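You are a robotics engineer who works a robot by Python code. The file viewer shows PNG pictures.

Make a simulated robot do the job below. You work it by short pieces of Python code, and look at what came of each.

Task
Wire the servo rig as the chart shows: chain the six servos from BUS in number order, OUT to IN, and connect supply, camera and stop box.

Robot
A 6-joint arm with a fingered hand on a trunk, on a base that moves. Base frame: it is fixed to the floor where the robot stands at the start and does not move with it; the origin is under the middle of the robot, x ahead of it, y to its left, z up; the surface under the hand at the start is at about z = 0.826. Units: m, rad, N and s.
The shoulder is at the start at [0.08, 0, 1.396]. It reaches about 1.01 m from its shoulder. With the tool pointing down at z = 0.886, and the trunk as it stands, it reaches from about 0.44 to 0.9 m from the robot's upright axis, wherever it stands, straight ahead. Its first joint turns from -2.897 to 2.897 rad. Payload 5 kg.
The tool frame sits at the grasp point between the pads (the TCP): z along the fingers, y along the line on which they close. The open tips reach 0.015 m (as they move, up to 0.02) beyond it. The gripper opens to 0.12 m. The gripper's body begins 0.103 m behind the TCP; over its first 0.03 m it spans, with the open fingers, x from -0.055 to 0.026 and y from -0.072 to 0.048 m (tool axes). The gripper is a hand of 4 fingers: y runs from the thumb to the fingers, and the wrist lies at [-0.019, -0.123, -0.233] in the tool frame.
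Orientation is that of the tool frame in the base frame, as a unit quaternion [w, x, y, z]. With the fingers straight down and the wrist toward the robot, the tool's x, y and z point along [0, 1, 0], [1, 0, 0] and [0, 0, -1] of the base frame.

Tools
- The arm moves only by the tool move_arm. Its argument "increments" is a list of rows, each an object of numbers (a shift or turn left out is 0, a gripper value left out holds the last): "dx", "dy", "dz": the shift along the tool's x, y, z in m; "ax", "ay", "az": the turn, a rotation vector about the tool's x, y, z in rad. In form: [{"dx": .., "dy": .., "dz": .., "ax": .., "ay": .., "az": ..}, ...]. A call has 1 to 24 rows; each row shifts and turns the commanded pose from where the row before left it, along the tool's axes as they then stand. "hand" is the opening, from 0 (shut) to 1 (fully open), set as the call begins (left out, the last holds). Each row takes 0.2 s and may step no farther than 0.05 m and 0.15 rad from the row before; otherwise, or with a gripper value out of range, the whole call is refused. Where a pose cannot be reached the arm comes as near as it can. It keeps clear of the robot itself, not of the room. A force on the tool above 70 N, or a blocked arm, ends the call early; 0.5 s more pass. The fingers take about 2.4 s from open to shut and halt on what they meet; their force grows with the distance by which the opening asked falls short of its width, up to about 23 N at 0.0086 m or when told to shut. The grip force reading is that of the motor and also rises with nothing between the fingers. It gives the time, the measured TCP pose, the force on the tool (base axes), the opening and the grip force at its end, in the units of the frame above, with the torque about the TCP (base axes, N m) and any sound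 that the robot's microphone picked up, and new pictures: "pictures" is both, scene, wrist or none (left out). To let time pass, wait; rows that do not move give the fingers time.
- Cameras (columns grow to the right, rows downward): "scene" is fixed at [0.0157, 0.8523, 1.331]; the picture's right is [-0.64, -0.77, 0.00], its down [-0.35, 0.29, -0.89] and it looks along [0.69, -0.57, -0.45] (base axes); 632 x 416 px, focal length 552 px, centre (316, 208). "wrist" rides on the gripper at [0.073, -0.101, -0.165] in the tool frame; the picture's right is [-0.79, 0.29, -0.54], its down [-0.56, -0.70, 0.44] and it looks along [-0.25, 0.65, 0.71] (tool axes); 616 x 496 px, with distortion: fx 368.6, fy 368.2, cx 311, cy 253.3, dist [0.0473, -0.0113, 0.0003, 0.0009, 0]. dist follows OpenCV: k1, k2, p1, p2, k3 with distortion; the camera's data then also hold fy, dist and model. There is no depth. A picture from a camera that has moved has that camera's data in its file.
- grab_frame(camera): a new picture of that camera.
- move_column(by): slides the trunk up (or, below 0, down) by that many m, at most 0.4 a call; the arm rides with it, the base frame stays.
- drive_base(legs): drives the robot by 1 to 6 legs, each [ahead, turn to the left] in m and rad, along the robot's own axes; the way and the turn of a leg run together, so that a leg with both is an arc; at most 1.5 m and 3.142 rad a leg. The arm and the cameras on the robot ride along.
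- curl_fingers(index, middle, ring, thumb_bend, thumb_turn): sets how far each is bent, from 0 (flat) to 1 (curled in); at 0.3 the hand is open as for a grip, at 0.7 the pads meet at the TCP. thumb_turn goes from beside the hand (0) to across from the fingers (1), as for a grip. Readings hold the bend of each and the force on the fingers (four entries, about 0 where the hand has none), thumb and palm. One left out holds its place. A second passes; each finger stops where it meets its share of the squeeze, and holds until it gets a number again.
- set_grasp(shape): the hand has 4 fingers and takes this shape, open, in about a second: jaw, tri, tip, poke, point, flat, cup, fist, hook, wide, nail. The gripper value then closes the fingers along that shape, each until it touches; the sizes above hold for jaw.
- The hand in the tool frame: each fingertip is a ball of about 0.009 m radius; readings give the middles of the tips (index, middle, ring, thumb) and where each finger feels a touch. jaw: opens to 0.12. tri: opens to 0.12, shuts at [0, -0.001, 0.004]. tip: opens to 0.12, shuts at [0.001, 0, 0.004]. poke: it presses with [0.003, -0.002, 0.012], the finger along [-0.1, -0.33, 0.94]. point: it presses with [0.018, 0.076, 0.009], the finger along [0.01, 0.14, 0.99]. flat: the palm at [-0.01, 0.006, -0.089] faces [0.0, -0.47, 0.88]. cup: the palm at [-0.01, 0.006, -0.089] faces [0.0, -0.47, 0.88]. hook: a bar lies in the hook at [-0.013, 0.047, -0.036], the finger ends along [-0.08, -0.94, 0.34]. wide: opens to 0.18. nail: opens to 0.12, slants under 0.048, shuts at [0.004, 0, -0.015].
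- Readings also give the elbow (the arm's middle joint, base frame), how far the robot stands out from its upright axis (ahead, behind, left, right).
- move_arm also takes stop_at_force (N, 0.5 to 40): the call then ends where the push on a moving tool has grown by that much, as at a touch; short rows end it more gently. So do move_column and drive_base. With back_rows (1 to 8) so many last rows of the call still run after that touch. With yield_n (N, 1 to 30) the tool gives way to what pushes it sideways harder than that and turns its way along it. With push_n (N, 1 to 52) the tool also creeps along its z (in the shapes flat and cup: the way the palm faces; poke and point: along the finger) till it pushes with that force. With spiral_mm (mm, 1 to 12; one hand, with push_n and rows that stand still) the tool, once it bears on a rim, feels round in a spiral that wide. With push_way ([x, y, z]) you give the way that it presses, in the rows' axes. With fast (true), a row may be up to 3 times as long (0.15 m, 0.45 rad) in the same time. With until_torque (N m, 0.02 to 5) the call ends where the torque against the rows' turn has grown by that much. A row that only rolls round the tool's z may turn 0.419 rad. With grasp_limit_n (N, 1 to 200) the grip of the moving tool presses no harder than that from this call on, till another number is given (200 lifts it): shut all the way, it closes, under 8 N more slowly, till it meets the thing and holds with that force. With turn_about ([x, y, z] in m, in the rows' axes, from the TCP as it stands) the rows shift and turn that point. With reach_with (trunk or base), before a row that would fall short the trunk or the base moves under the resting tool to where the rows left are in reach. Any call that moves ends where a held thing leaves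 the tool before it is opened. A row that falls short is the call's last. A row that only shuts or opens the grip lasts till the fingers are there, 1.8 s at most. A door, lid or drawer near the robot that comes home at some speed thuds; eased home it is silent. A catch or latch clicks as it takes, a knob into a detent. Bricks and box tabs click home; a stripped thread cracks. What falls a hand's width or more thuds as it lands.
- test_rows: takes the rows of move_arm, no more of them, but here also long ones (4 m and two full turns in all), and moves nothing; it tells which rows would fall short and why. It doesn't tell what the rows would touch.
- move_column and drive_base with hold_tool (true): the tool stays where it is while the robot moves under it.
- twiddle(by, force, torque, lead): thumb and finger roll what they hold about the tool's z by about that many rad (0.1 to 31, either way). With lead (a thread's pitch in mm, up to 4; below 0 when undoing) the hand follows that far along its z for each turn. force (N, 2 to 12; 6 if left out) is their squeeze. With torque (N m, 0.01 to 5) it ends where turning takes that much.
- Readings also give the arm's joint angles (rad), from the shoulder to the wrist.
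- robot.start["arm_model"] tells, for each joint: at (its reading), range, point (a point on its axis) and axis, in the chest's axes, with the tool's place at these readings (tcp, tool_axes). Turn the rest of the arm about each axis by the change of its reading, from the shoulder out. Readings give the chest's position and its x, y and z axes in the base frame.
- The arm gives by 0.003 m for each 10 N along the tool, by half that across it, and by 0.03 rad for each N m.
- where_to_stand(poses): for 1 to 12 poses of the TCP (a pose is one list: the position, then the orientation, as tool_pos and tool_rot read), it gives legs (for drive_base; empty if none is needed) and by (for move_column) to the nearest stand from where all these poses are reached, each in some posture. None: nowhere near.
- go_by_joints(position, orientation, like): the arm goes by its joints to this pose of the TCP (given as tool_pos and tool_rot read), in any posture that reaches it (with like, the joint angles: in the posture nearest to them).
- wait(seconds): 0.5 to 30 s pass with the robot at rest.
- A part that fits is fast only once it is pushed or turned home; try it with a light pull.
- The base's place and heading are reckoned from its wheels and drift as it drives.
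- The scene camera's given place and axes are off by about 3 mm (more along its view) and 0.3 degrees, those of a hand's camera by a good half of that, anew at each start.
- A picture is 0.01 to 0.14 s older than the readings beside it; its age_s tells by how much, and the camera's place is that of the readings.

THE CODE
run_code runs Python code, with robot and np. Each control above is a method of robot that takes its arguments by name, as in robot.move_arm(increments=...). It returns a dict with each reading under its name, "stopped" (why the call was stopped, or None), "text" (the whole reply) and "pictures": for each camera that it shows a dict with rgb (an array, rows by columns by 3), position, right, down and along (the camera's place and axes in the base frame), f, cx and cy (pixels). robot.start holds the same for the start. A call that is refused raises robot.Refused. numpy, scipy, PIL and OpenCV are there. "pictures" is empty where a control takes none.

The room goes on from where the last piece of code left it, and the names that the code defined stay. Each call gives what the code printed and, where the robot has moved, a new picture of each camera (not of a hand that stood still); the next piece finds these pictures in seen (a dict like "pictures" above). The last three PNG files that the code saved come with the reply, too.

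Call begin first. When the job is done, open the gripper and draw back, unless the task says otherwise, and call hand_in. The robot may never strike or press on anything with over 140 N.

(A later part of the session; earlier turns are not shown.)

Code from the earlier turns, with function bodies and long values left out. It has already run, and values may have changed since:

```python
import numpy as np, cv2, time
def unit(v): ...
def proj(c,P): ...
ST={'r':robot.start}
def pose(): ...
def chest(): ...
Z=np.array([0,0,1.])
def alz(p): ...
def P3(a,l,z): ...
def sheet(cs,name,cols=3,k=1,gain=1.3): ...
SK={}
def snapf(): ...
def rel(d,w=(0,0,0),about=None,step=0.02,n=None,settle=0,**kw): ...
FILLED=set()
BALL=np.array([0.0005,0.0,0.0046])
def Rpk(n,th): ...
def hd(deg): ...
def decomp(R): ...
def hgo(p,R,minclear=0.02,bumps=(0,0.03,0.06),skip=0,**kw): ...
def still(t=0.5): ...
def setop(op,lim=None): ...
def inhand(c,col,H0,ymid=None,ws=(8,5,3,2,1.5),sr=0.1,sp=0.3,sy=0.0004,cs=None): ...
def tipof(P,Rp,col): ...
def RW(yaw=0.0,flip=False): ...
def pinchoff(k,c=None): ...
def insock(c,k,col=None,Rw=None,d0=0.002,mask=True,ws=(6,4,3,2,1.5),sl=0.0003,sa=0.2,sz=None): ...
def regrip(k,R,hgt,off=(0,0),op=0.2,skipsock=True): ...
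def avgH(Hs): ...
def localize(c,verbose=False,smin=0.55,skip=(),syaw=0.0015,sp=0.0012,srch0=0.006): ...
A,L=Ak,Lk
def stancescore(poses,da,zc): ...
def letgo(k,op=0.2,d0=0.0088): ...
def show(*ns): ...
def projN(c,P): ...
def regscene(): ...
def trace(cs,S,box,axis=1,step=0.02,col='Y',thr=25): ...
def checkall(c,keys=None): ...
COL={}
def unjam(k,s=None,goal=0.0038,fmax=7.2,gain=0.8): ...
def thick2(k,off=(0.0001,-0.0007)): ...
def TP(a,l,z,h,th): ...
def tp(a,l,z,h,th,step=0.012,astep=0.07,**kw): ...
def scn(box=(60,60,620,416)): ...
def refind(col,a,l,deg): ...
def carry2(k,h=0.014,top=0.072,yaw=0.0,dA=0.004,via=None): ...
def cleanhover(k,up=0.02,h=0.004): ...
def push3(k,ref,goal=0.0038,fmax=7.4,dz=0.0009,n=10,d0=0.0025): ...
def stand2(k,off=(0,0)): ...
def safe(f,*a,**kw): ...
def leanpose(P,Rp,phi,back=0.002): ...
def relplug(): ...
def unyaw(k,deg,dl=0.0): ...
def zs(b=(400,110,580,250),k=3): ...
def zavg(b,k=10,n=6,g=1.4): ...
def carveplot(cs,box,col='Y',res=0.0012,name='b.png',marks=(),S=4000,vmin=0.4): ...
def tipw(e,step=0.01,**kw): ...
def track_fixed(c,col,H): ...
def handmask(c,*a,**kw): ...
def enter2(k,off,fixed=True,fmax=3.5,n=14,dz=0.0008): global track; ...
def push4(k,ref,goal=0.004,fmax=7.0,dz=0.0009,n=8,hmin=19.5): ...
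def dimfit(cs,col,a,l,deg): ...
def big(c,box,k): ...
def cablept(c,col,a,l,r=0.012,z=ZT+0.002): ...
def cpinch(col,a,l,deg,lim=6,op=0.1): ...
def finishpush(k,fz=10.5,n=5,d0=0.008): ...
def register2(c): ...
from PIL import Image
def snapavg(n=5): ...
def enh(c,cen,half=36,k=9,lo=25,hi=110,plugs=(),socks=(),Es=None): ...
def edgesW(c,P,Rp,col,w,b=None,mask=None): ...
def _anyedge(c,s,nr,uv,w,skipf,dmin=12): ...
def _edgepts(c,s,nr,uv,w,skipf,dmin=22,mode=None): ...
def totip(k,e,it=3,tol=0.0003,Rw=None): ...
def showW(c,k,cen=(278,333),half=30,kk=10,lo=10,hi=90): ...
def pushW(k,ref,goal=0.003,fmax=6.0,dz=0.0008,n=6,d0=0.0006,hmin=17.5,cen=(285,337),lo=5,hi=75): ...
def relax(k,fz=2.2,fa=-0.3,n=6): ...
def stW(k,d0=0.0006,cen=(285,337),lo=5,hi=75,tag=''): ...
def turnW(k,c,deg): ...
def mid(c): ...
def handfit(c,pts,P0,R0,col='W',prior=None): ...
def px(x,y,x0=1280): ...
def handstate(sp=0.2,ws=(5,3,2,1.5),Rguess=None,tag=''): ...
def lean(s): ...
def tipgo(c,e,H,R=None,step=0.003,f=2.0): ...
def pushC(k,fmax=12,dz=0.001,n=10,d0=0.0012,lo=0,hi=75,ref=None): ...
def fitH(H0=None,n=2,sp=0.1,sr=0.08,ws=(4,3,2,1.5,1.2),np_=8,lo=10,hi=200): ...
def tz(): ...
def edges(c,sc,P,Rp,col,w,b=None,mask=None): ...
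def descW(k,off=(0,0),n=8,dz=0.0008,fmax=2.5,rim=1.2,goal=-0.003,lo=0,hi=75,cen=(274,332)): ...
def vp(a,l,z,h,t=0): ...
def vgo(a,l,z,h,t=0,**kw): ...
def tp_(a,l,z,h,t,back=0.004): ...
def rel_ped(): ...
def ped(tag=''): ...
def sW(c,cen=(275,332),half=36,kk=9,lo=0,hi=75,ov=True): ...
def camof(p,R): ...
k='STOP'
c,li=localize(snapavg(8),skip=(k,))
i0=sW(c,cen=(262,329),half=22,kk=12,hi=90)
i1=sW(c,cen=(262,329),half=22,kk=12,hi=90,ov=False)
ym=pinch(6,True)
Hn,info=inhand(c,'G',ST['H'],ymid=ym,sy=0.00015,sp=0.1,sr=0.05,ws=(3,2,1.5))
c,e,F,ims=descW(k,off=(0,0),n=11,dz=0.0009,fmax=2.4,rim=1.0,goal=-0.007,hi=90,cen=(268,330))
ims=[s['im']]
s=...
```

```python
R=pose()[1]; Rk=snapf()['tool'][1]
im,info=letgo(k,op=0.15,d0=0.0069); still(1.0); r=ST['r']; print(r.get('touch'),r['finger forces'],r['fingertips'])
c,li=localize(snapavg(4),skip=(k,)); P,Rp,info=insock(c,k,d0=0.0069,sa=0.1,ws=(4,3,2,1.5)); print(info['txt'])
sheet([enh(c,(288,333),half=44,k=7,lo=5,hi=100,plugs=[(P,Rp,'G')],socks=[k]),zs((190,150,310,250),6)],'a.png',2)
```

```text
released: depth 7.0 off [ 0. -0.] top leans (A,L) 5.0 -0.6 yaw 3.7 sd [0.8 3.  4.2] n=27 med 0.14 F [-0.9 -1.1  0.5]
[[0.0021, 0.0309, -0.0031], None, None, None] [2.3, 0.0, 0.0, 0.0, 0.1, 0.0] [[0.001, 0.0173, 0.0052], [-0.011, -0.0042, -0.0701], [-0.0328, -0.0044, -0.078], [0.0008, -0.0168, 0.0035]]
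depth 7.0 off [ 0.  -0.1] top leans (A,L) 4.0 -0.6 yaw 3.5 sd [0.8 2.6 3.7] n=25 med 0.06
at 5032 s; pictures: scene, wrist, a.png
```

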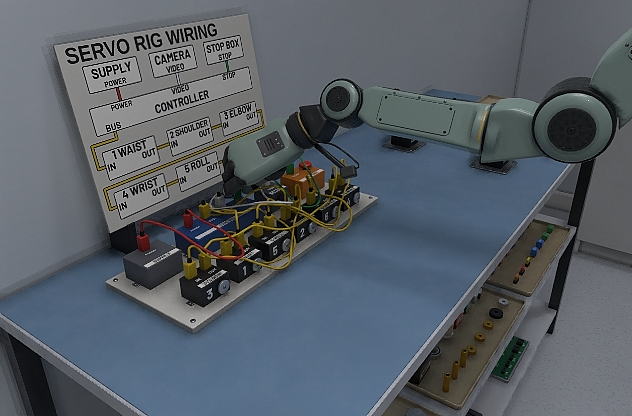

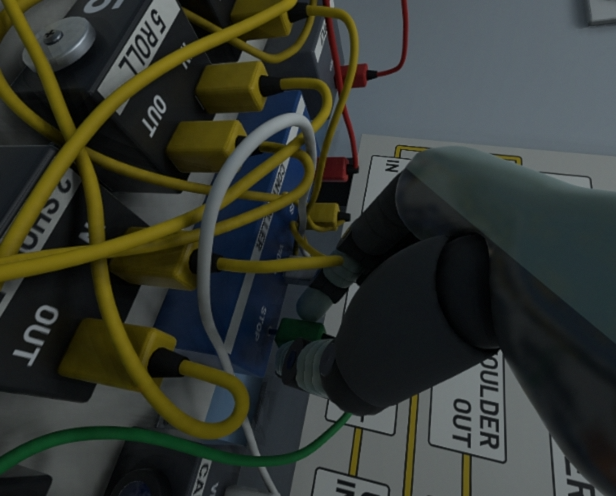

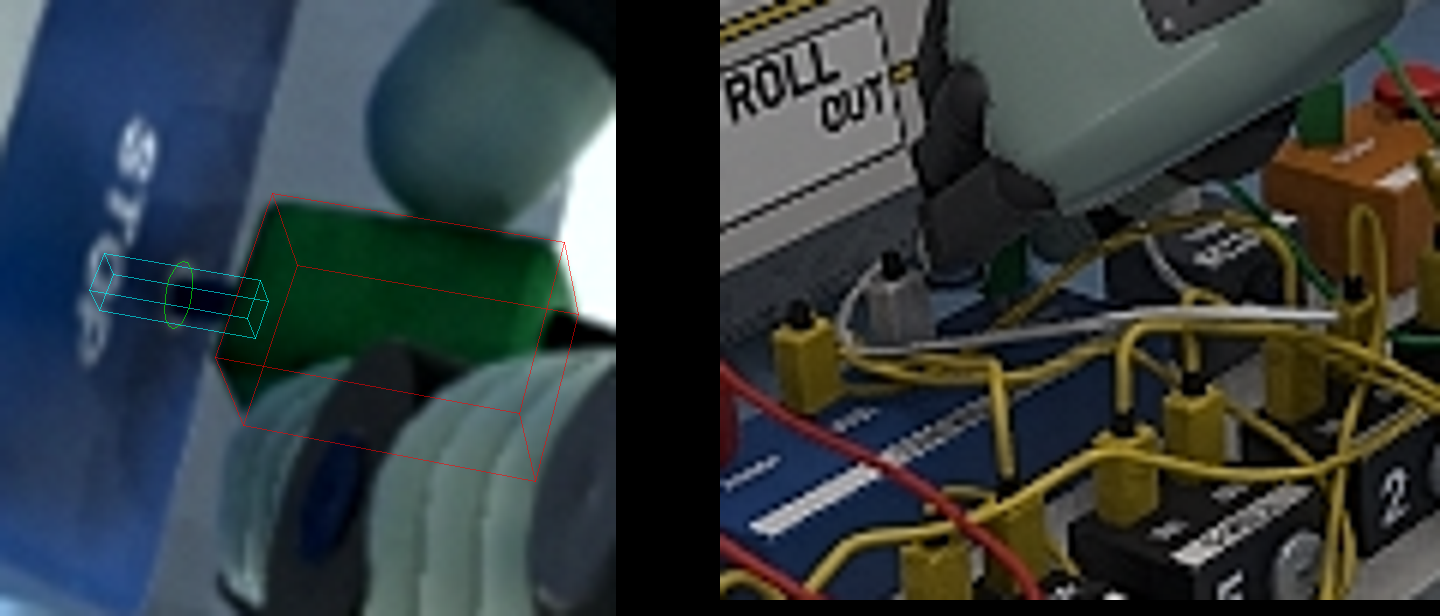

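```python
R=pose()[1]; rel(-R[:,1]*0.0013,n=2,settle=1); still(); r=ST['r']; print(r.get('touch'),r['finger forces'],r['fingertips'])
def idxclear(h,t,off,y0):
    R=Rpk(hd(h),np.radians(t)); B=SK['STOP'][1]+P3(*off); T0=np.array([0.002,y0,0.005])-BALL
    D=T0+0.027*unit([0.03,0.42,-0.91]); E=D+0.035*unit([0.05,0.45,-0.89])
    pts=[(T0+(D-T0)*s,0.0092+0.001*s) for s in np.linspace(0,1,10)]+[(D+(E-D)*s,0.011) for s in np.linspace(0,1,8)]
    best=9
    for q,rr in pts:
        X=alz(B+R@q-SK['VIDEO'][1])
        for lo,hi in (((-0.0058,-0.0077,0),(0.0058,0.0077,0.0265)),((-0.003,-0.003,0),(0.003,0.003,0.037))):
            best=min(best,np.linalg.norm(np.maximum(0,np.maximum(np.array(lo)-X,X-np.array(hi))))-rr)
    return best*1000
print('now',idxclear(161,-44.6,(-0.006,0.0022,0.0235),0.0173))
for t in (-45,-55):
  for h in (135,150,161,180,190,200):
    print(t,h,'open@26 %.1f closed@17 %.1f closed@20 %.1f open@20 %.1f'%(idxclear(h,t,(0,0,0.026),0.0185),idxclear(h,t,(0,0,0.017),0.0152),idxclear(h,t,(0,0,0.02),0.0152),idxclear(h,t,(0,0,0.02),0.0185)),alz(camof(SK['STOP'][1]+0.02*Z,Rpk(hd(h),np.radians(t)))))
```

```text
[[0.0017, 0.0324, -0.0015], None, None, None] [0.7, 0.1, 0.0, 0.1, 0.0, 0.0] [[0.0005, 0.0175, 0.0051], [-0.011, -0.0042, -0.0701], [-0.0328, -0.0044, -0.078], [0.0008, -0.0168, 0.0035]]
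now -2.624092474088159
-45 135 open@26 -3.9 closed@17 -9.3 closed@20 -8.5 open@20 -6.7 [0.6991 0.197  0.9568]
-45 150 open@26 -6.2 closed@17 -9.0 closed@20 -8.6 open@20 -9.6 [0.6933 0.1462 0.9568]
-45 161 open@26 -3.8 closed@17 -4.8 closed@20 -2.9 open@20 -5.3 [0.6976 0.1089 0.9568]
-45 180 open@26 1.2 closed@17 1.9 closed@20 2.2 open@20 -0.7 [0.7213 0.0487 0.9568]
-45 190 open@26 3.4 closed@17 5.6 closed@20 5.6 open@20 2.9 [0.7414 0.021  0.9568]
-45 200 open@26 5.8 closed@17 8.5 closed@20 8.5 open@20 5.8 [ 0.766  -0.0027  0.9568]
-55 135 open@26 -7.5 closed@17 -11.0 closed@20 -11.0 open@20 -9.2 [0.693  0.2032 0.9267]
-55 150 open@26 -9.8 closed@17 -8.7 closed@20 -7.0 open@20 -10.3 [0.6858 0.1505 0.9267]
-55 161 open@26 -3.5 closed@17 -5.6 closed@20 -4.7 open@20 -7.1 [0.6894 0.1117 0.9267]
-55 180 open@26 0.7 closed@17 2.7 closed@20 2.7 open@20 -0.1 [0.7126 0.0487 0.9267]
-55 190 open@26 3.4 closed@17 6.1 closed@20 6.1 open@20 3.3 [0.7329 0.0195 0.9267]
-55 200 open@26 5.8 closed@17 8.7 closed@20 8.7 open@20 5.8 [ 0.7578 -0.0057  0.9267]
at 5033 s; pictures: scene, wrist
```

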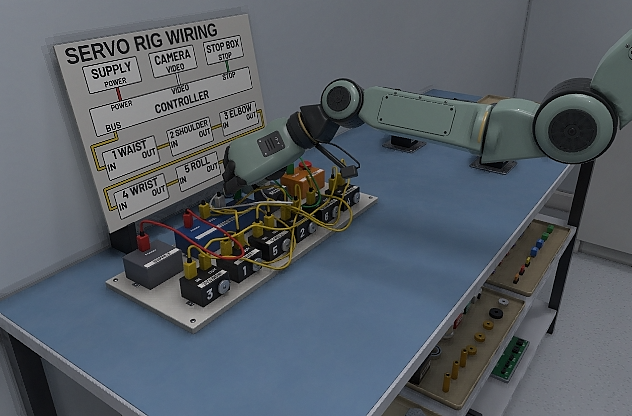

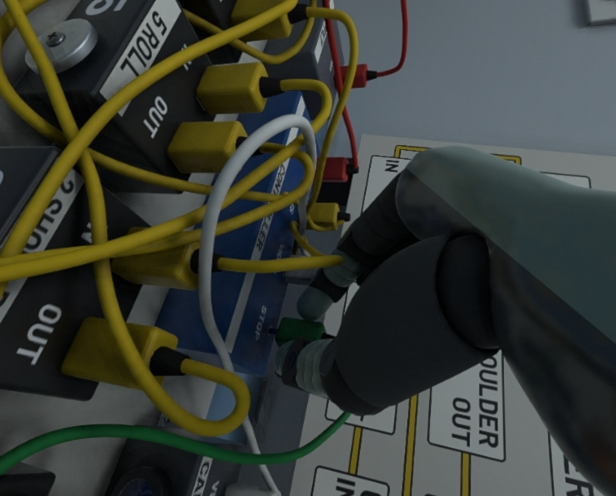

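```python
R=pose()[1]; rel(R[:,1]*0.0006,n=1,settle=1)
setop(0,4); still(1.0); s=stW(k,d0=0.007,hi=100); ims=[s['im']]
for i in range(3):
    c=s['c']; ax=SK[k][1]+(pose()[0]-c['tool'][0])
    r=rel(np.zeros(3),Z*np.radians(9),about=ax,n=5,settle=1,stop_at_force=3); print(r['stopped'])
    ST['Rw']=RW(np.radians(decomp(pose()[1])[0]+2-180))
    s=stW(k,d0=0.007,hi=100,tag='%.0f'%decomp(pose()[1])[0]); ims.append(s['im'])
    if r['stopped']: break
    F=s['F']
    if np.hypot(*F[:2])>0.8: rel(P3(*np.clip(F[:2]*0.0005,-0.001,0.001),0),n=1,settle=1)
sheet(ims,'a.png',4)
```

```text
pinch [-5.5  0.3 22.3] F [0.  0.1 0. ] ff 4.9 4.3 depth 6.3 lean 1 -2 yaw 0 n 15 lm 4
None
172 pinch [-4.4  0.4 22.4] F [-0.8 -0.2  1.5] ff 4.5 4.6 depth 6.7 lean 2 -2 yaw 2 n 19 lm 7
None
180 pinch [-5.1 -0.7 22.3] F [-0.1  0.3 -0.3] ff 5.1 4.2 depth 6.8 lean 2 -3 yaw 1 n 15 lm 11
None
189 pinch [-3.8 -1.5 22. ] F [-1.1  0.6  0.4] ff 5.3 4.3 depth 6.1 lean 0 -0 yaw -0 n 6 lm 12
at 5047 s; pictures: scene, wrist, a.png
```

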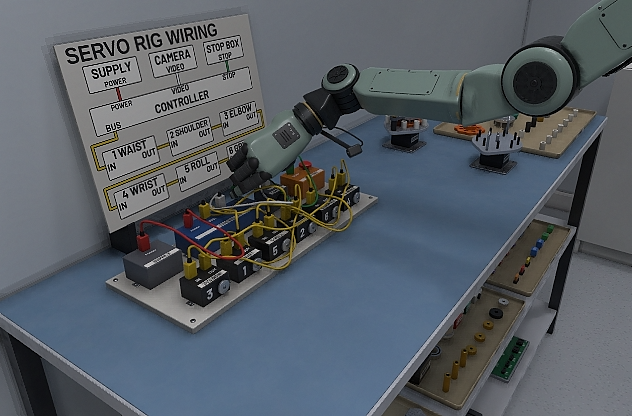

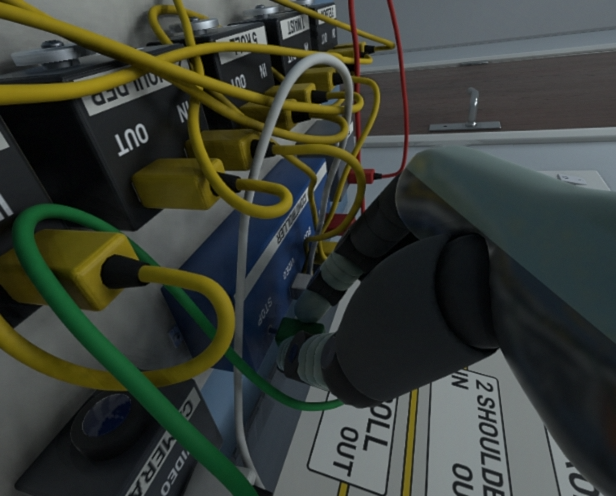

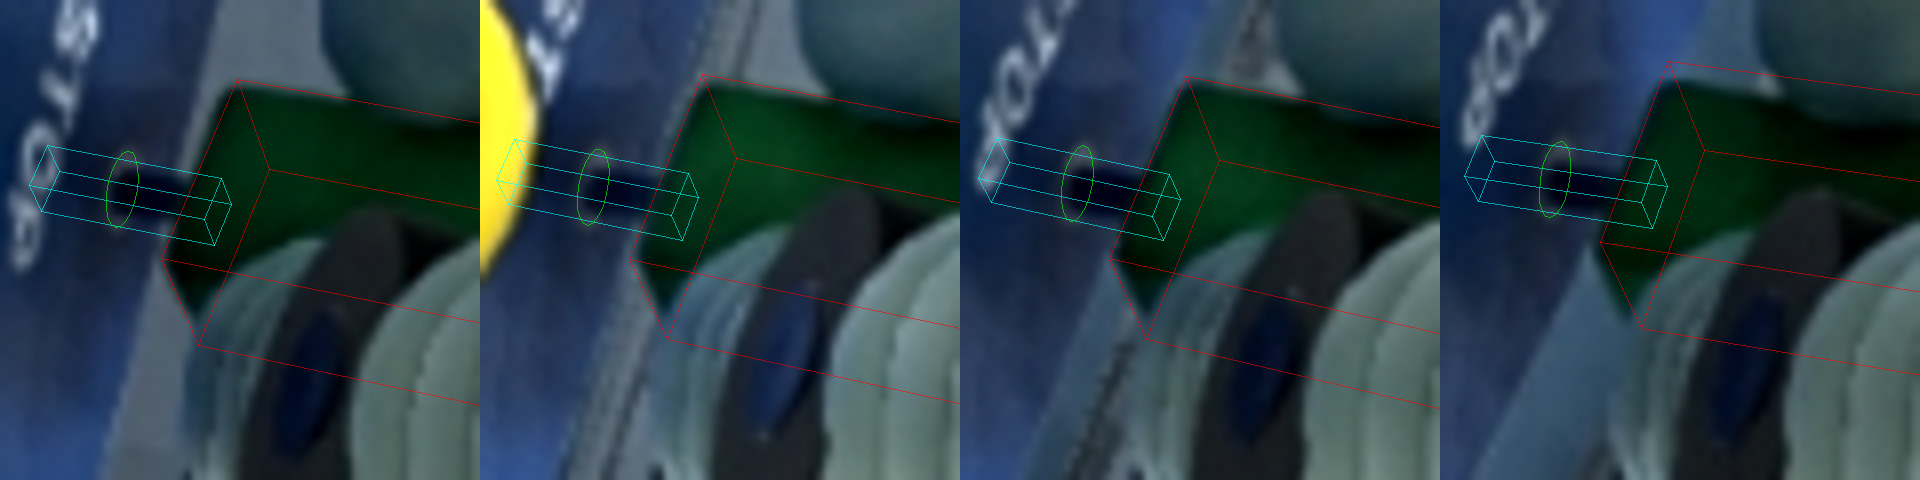

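```python
Rk=snapf()['tool'][1]; mloc=np.mean(ST['tch'],axis=(0,1)); print(mloc)
setop(0.155); still(1.0); r=ST['r']; print(r.get('touch'),r['finger forces'],r['fingertips'])
c,li=localize(snapavg(6),skip=(k,)); P,Rp,info=insock(c,k,d0=0.0068,sa=0.1,ws=(4,3,2,1.5)); print(info['txt']); i0=enh(c,(288,333),half=40,k=7,lo=5,hi=80,plugs=[(P,Rp,'G')],socks=[k])
tp=np.array(r['fingertips']); mo=(tp[0]+tp[3])/2
c=regrip(k,Rk,0.0245,off=(0.0003,-0.0005),mid=np.array([0.001,mo[1],0.0043])); still(); r=ST['r']; print(r.get('touch'),r['finger forces'])
c,li=localize(snapavg(6),skip=(k,)); P,Rp,info=insock(c,k,d0=0.0068,sa=0.1,ws=(4,3,2,1.5)); print(info['txt'])
sheet([i0,enh(c,(288,333),half=40,k=7,lo=5,hi=80,plugs=[(P,Rp,'G')],socks=[k])],'a.png',2)
```

```text
[0.0001 0.0018 0.0062]
None [0.0, 0.0, 0.0, 0.1, 0.0, 0.0] [[0.0012, 0.0182, 0.005], [-0.0111, -0.0046, -0.0559], [-0.0329, -0.008, -0.0663], [0.0002, -0.019, 0.0031]]
depth 6.3 off [ 0.2 -0.2] top leans (A,L) 0.5 -3.5 yaw -3.0 sd [2.  2.2 2.9] n=25 med 0.24
regrip off [-0.5  0.3  0.1] 9
None [0.1, 0.1, 0.0, 0.0, 0.0, 0.0]
depth 7.1 off [ 0.1 -0. ] top leans (A,L) 2.8 -0.4 yaw 0.5 sd [1.6 1.9 2.4] n=35 med 0.10
at 5051 s; pictures: scene, wrist, a.png
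```

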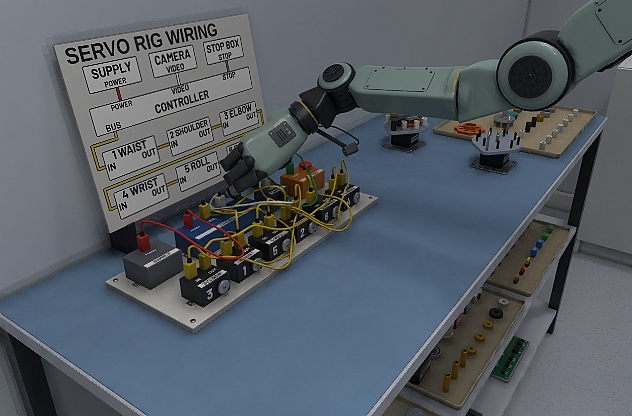

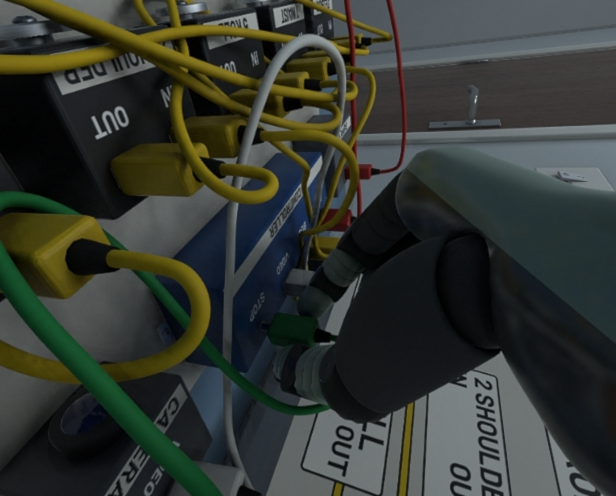

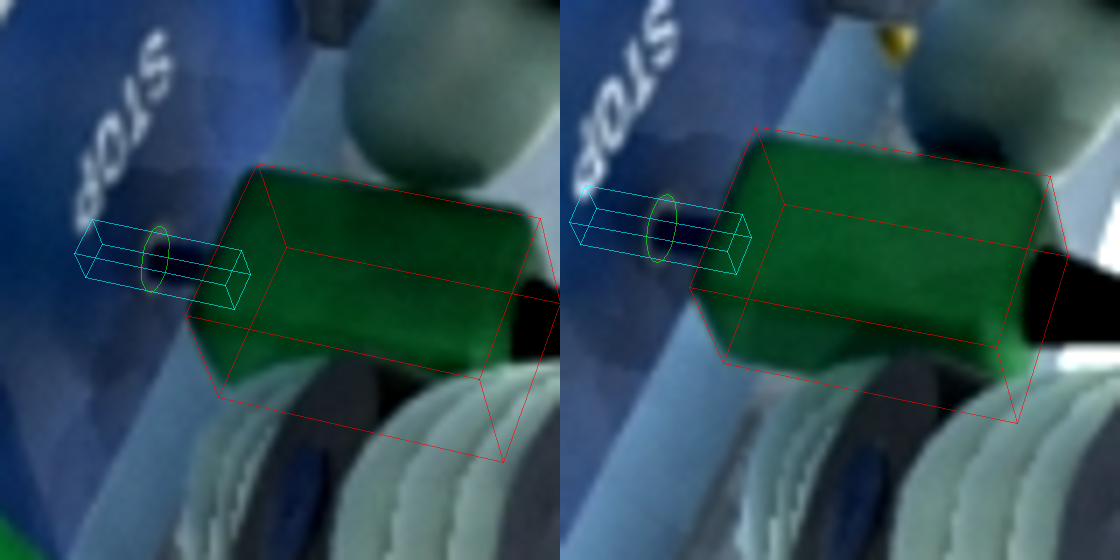

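```python
setop(0,12); still(1.5); ST['centred']=True
s=stW(k,d0=0.007,hi=80); pinch(6); e,_=pinchoff(k,s['c']); print(e.round(1),np.mean(ST['tch'],axis=0))
if ST['r']['finger forces'][0]>8.5:
    snap,d0,ims=pushC(k,fmax=11.5,n=11,d0=s['d'],ref=None,hi=80); print(snap,d0,ST['r']['touch']); sheet(ims[-8:],'a.png',4)
```

```text
pinch [ 0.4 -0.  24.6] F [-0.2  0.7 -0.1] ff 10.7 10.2 depth 6.9 lean 1 -1 yaw 1 n 48 lm 9
[ 0.5 -0.1 24.6] [[ 0.0022  0.008   0.0051]
 [-0.0002 -0.0078  0.0027]]
  pinch [ 0.   0.4 24.3] F [-0.3  0.8  2. ] ff 11.1 10.8 depth 6.9 lean 0 -1 yaw -0 n 36 []
  pinch [ 0.3  0.2 24.3] F [0.1 0.5 2.2] ff 11.0 10.8 depth 7.0 lean 1 -0 yaw 0 n 38 []
  pinch [ 0.  -0.1 23.8] F [0.1 0.5 3. ] ff 11.2 10.7 depth 6.9 lean -0 -0 yaw -1 n 30 []
  pinch [ 0.6  0.5 23.5] F [-0.2 -0.   3.8] ff 10.9 11.0 depth 7.4 lean 1 -0 yaw -0 n 36 []
  pinch [ 0.6  0.7 23.3] F [ 0.  -0.3  4.1] ff 11.1 10.9 depth 7.4 lean 0 -0 yaw -0 n 34 []
  pinch [ 0.2  0.5 23. ] F [0.  0.3 5.2] ff 11.1 11.1 depth 7.5 lean 0 -0 yaw -1 n 34 []
  pinch [ 0.   1.  22.6] F [0.1 0.3 5.7] ff 11.5 11.4 depth 7.9 lean -0 0 yaw -1 n 29 []
  pinch [ 0.1  1.  21.9] F [0.3 0.3 6.9] ff 11.6 11.4 depth 8.5 lean 0 0 yaw 1 n 29 []
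  pinch [ 0.3  1.2 21.6] F [0.1 0.4 8.4] ff 11.9 11.7 depth 8.3 lean -1 -0 yaw -0 n 25 []
  pinch [ 0.7  0.1 21. ] F [-0.2  0.3  8.1] ff 10.8 11.0 depth 8.7 lean -0 -0 yaw -0 n 23 []
  >> heard: snap
  pinch [ 0.4 -0.1 18.1] F [-0.  -0.1  6.6] ff 10.8 11.0 depth 8.7 lean 1 -1 yaw 0 n 6 ['heard: snap']
True 0.008738934128964895 [[0.0025, 0.0085, 0.0048], None, None, [0.0012, -0.0089, 0.0032]]
at 5084 s; pictures: scene, wrist, a.png
```

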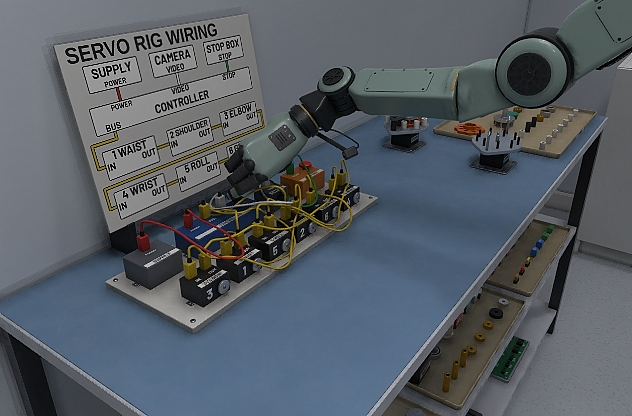

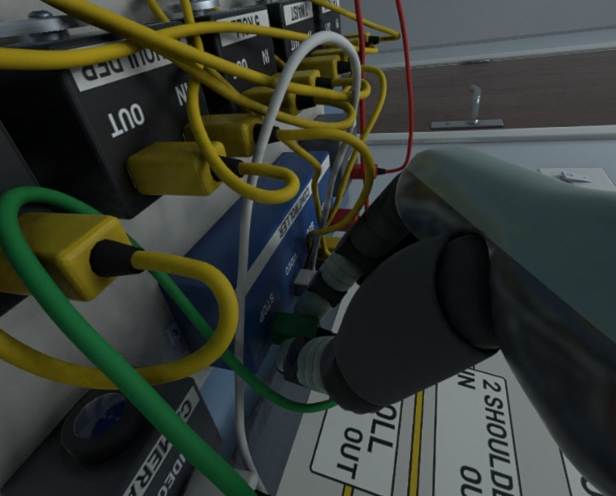

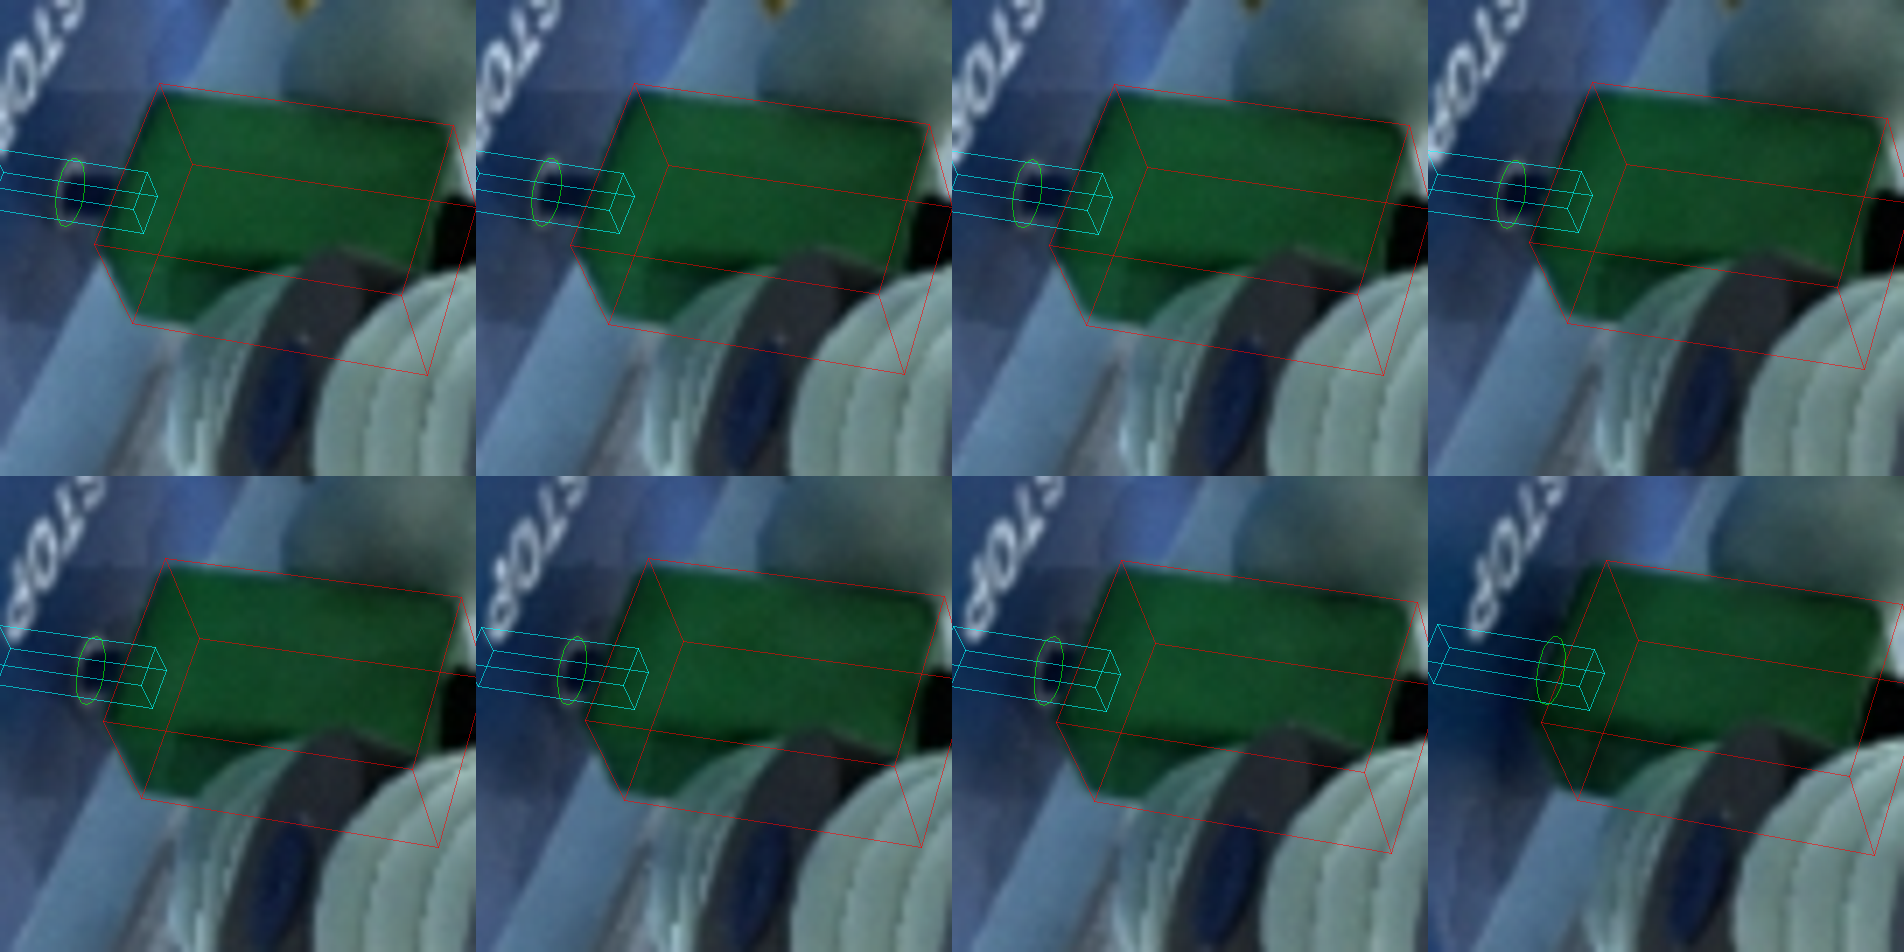

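```python
snap,d0,ims=pushC(k,fmax=10,n=5,d0=0.0125,ref=None,hi=80); print(snap,d0,ST['r']['touch'])
im,info=letgo(k,op=0.16,d0=0.0135); still(1.0); r=ST['r']; print(r.get('touch'),r['finger forces'],ST['heard'])
c,li=localize(snapavg(6),skip=(k,)); P,Rp,info=insock(c,k,d0=0.0135,sa=0.06,ws=(4,3,2,1.5)); print(info['txt'])
sheet(ims[-3:]+[enh(c,(288,333),half=34,k=7,lo=0,hi=80,plugs=[(P,Rp,'G')],socks=[k])],'a.png',4)
```

```text
pinch [ 0.2  0.3 18.1] F [-0.3 -0.7  6.7] ff 11.6 11.4 depth 12.5 lean 0 -0 yaw 0 n 6 []
  pinch [ 0.7  0.2 17.2] F [-0.3 -0.   7.3] ff 11.7 11.7 depth 12.5 lean 0 -0 yaw 0 n 0 []
  pinch [ 0.4 -0.2 17.4] F [-0.   1.   7.3] ff 12.0 11.4 depth 12.5 lean -0 0 yaw 0 n 2 []
  pinch [ 0.6 -0.  17.1] F [-0.5 -0.1  9.1] ff 11.0 11.7 depth 12.5 lean 0 -0 yaw 0 n 0 []
  pinch [ 0.4 -0.1 16.3] F [-0.  -0.6 10.3] ff 10.8 11.7 depth 12.5 lean 0 -0 yaw 0 n 0 []
False 0.0125 [[0.0024, 0.0079, 0.0036], None, None, [0.0003, -0.008, 0.0026]]
released: depth 14.9 off [ 0. -0.] top leans (A,L) 5.6 -0.0 yaw -1.8 sd [3.9 4.  5.6] n=7 med 0.27 F [-0.2  0.2  0.2]
None [0.2, 0.1, 0.1, 0.0, 0.1, 0.0] []
depth 13.5 off [0. 0.] top leans (A,L) 0.0 -0.0 yaw 0.0 sd [3.4 3.4 3.4] n=0 med 0.00
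at 5104 s; pictures: scene, wrist, a.png
```

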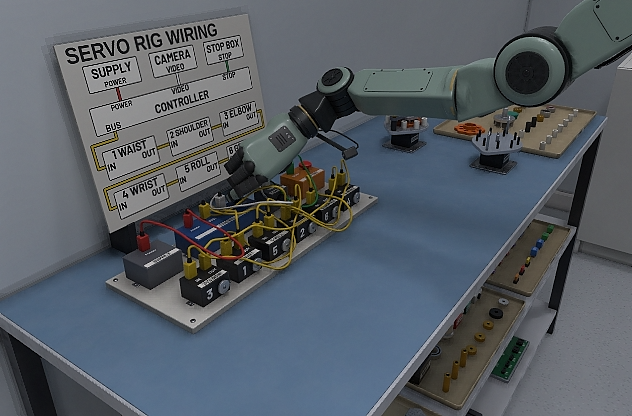

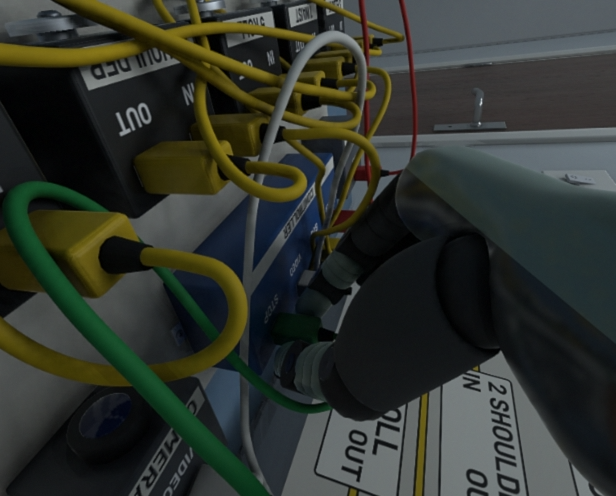

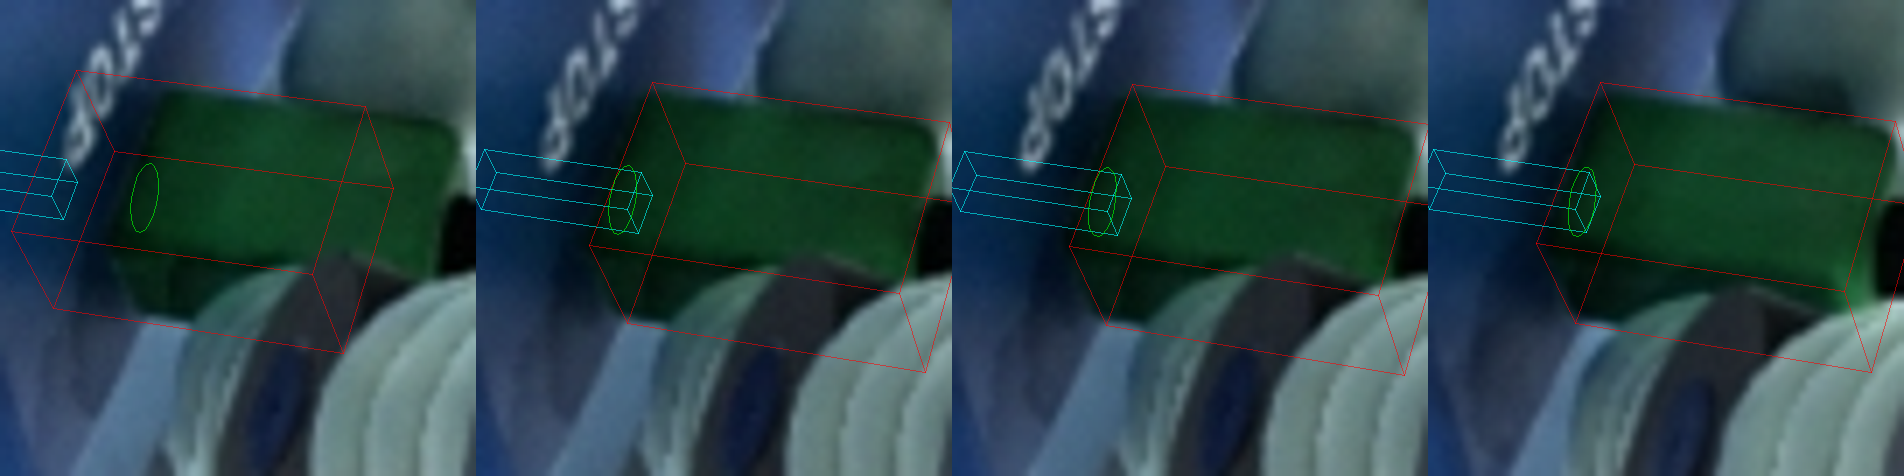

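```python
R=pose()[1]; ims=[]
for d in (-R[:,2]*0.012-0.003*A,-R[:,2]*0.02-0.003*A,-R[:,2]*0.02+0.01*Z):
    r=rel(d,step=0.004,stop_at_force=3); F=still(); print(r['stopped'],ST['r'].get('touch'),alz(F).round(1),ST['heard']); ims.append(zs((190,130,370,270),3))
    if r['stopped']: break
FILLED.add('STOP'); COL['STOP']='G'; ST['centred']=False; ST['tether']=False
sheet(ims,'a.png',3)
show('checkall')
```

```text
None None [ 0.2 -0.1 -0.5] []
None None [0.1 0.2 0. ] []
None None [-0.1 -0.4  0.1] []
Traceback (most recent call last):
  File "code503", line 8, in <module>
    show('checkall')
    ~~~~^^^^^^^^^^^^
  File "code96", line 19, in show
    print('#',DD[n][0]); print(DD[n][1])
              ~~^^^
KeyError: 'checkall'
at 5110 s; pictures: scene, wrist, a.png
```

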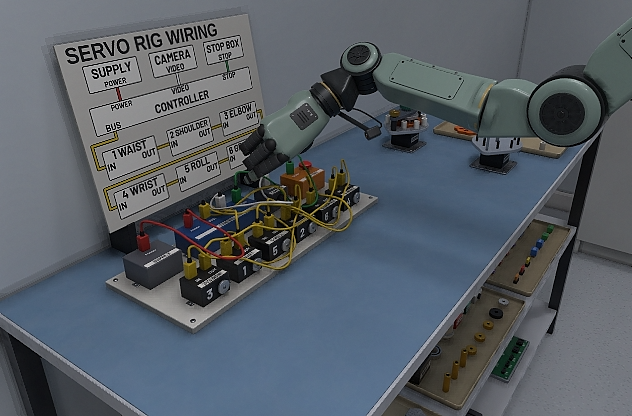

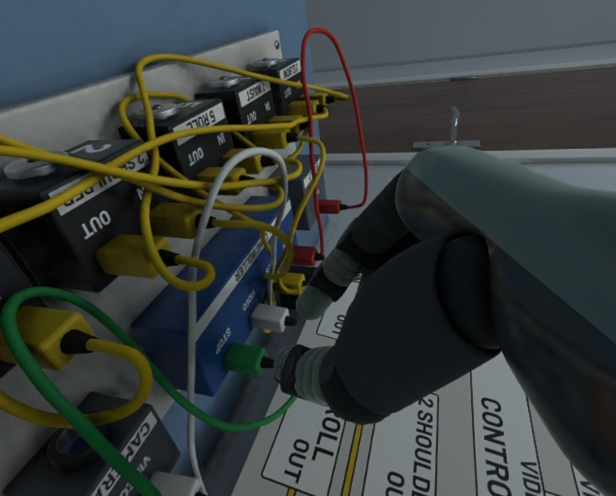

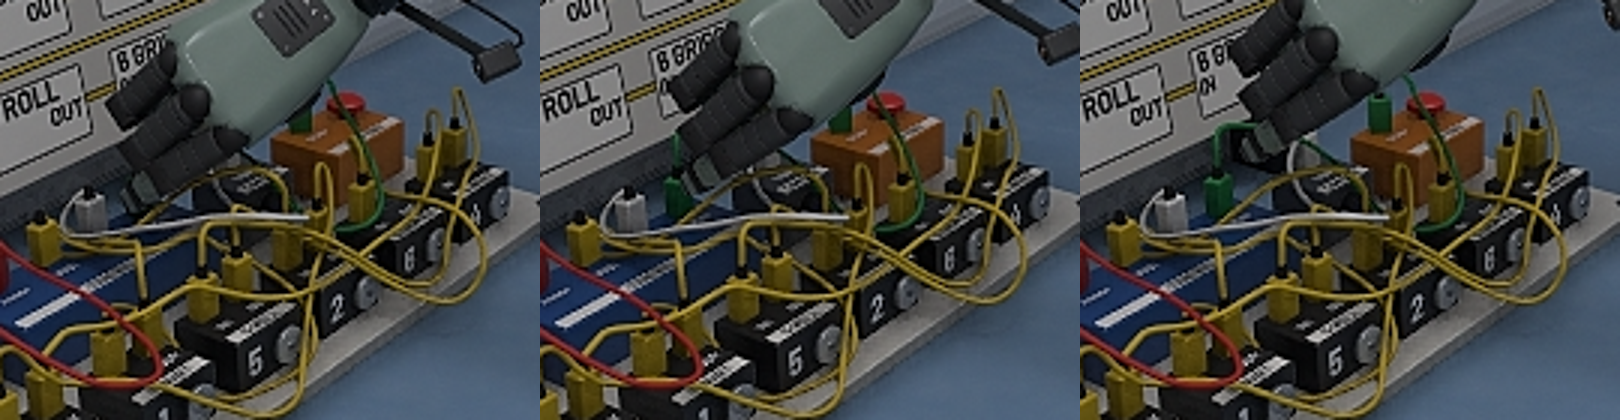

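```python
r=rel(0.035*Z-0.025*A,step=0.008,stop_at_force=3); print(r['stopped'])
print(FILLED,COL,list(SK))
R=Rpk(hd(150),np.radians(-42)); hgo(P3(0.82,0.12,1.0),R)
VW2={}
for kk in ('VIDEO',):
    g=SK[kk][1]+P3(-0.012,-0.03,0.095); hgo(g,R); still(); c,li=localize(snapavg(10)); VW2[kk]=c
ims=[];ims2=[]
for kk,col,Rw,d in (('VIDEO','W',RW(0),0.0058),('STOP','G',RW(np.radians(10)),0.0135),('BUS','Y',RW(0),0.009)):
    P,Rp,info=insock(c,kk,col=col,Rw=Rw,d0=d,sa=0.05,sz=0.05,ws=(3,2,1.5)); print(kk,info['txt'])
    cen=proj(c,SK[kk][1]+0.009*Z); ims.append(enh(c,cen,half=32,k=8,lo=0,hi=150,plugs=[(P,Rp,col)],socks=[kk])); ims2.append(enh(c,cen,half=32,k=8,lo=0,hi=150))
sheet(ims+ims2,'a.png',3)
```

```text
None
{'VIDEO', '1IN', '5OUT', '5IN', 'STOP', '1OUT', 'SBOX', '3IN', '3OUT', '2IN', '6IN', '2OUT', 'CAM', '4OUT', 'SUP', 'BUS', 'POWER', '4IN'} {'POWER': 'Rs', 'SUP': 'R', 'VIDEO': 'W', 'SBOX': 'G', 'CAM': 'W', 'STOP': 'G'} ['3IN', '3OUT', '1IN', '1OUT', '5IN', '5OUT', '2IN', '2OUT', '6IN', '6OUT', '4IN', '4OUT', 'SUP', 'POWER', 'BUS', 'VIDEO', 'STOP', 'CAM', 'SBOX']
VIDEO depth 4.9 off [-0.1 -0. ] top leans (A,L) 1.7 0.3 yaw -1.1 sd [0.5 2.1 1. ] n=54 med 0.19
STOP depth 13.4 off [ 0.  -0.2] top leans (A,L) -1.1 0.1 yaw -2.0 sd [0.4 1.6 0.8] n=66 med 0.10
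BUS depth 8.3 off [-0.1 -0. ] top leans (A,L) 2.2 2.4 yaw -0.0 sd [0.8 1.7 1.8] n=50 med 0.17
at 5116 s; pictures: scene, wrist, a.png
```

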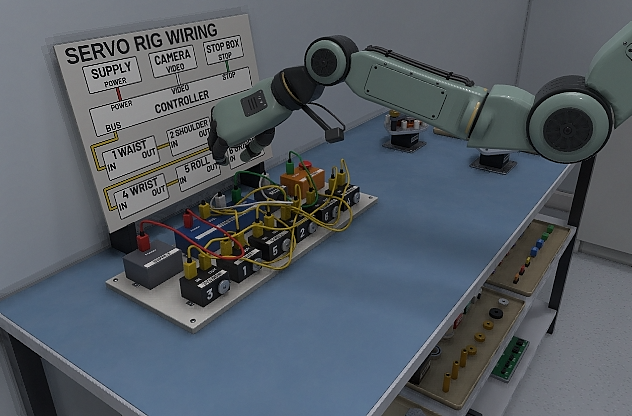

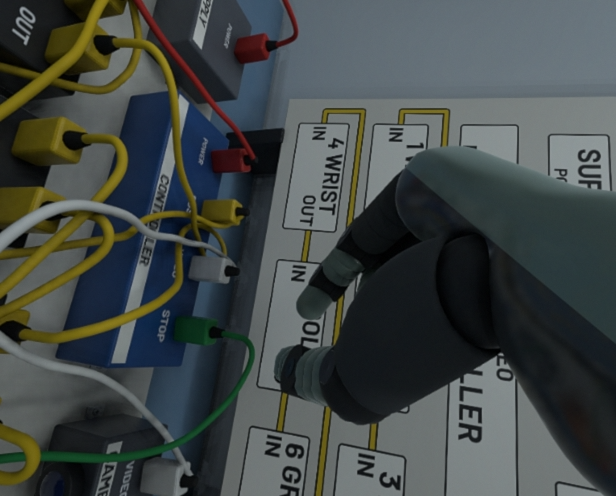

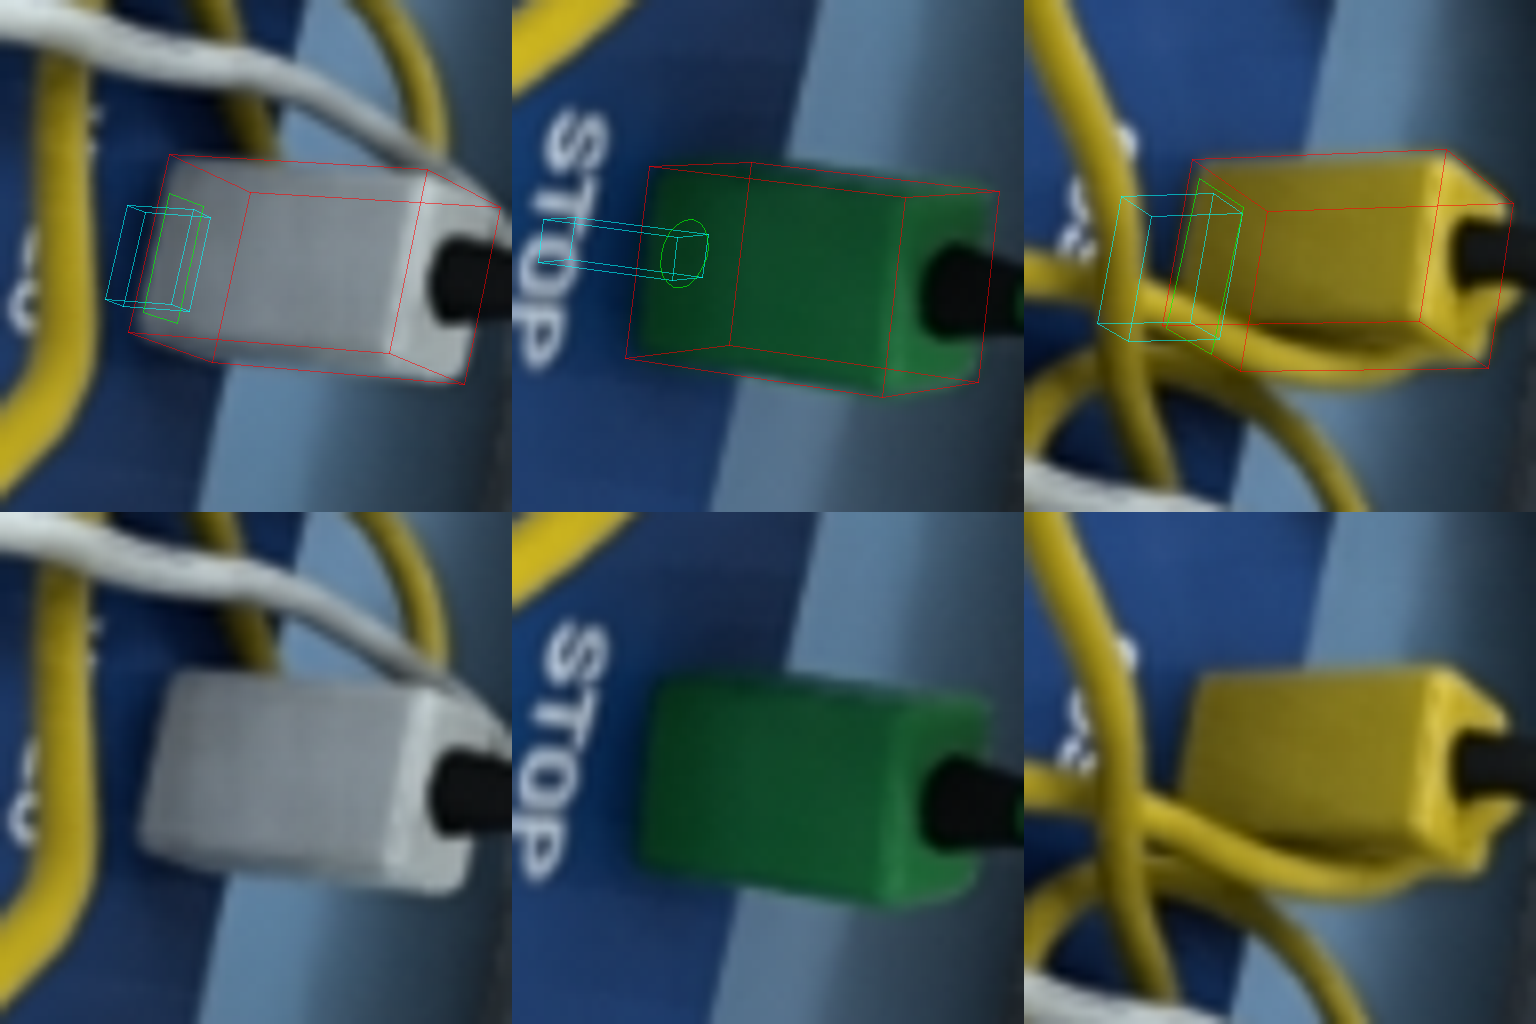

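```python
VS=[]
def shot(p,R):
    if stancescore([(p,R)],0,chest()[0][2])<0.08: print('skip',alz(p)); return
    try: hgo(p,R,minclear=0.04)
    except RuntimeError as e: print('no path',alz(p),str(e)[:80]); return
    still(); c,li=localize(snapavg(6)); print(alz(p).round(3),'lm',li['n']); VS.append((c,li['n']))
Ra=Rpk(hd(150),np.radians(-42)); Rb=Rpk(hd(125),np.radians(-45))
for l in (0.22,0.30,0.37): shot(P3(0.87,l,0.985),Ra)
for l in (0.36,0.28,0.20,0.12,0.04,-0.04): shot(P3(0.79,l,0.99),Ra)
for l in (-0.04,0.05): shot(P3(0.87,l,0.99),Ra)
ims=[Image.fromarray(np.clip(c['rgb']*1.3,0,255).astype(np.uint8)).resize((462,372)) for c,n in VS]
sheet(ims,'a.png',4)
```

```text
[0.87  0.22  0.985] lm 7
[0.87  0.3   0.985] lm 5
[0.87  0.37  0.985] lm 2
[0.79 0.36 0.99] lm 9
[0.79 0.28 0.99] lm 17
[0.79 0.2  0.99] lm 21
[0.79 0.12 0.99] lm 23
[0.79 0.04 0.99] lm 21
[ 0.79 -0.04  0.99] lm 17
[ 0.87 -0.04  0.99] lm 7
[0.87 0.05 0.99] lm 8
at 5135 s; pictures: scene, wrist, a.png
```

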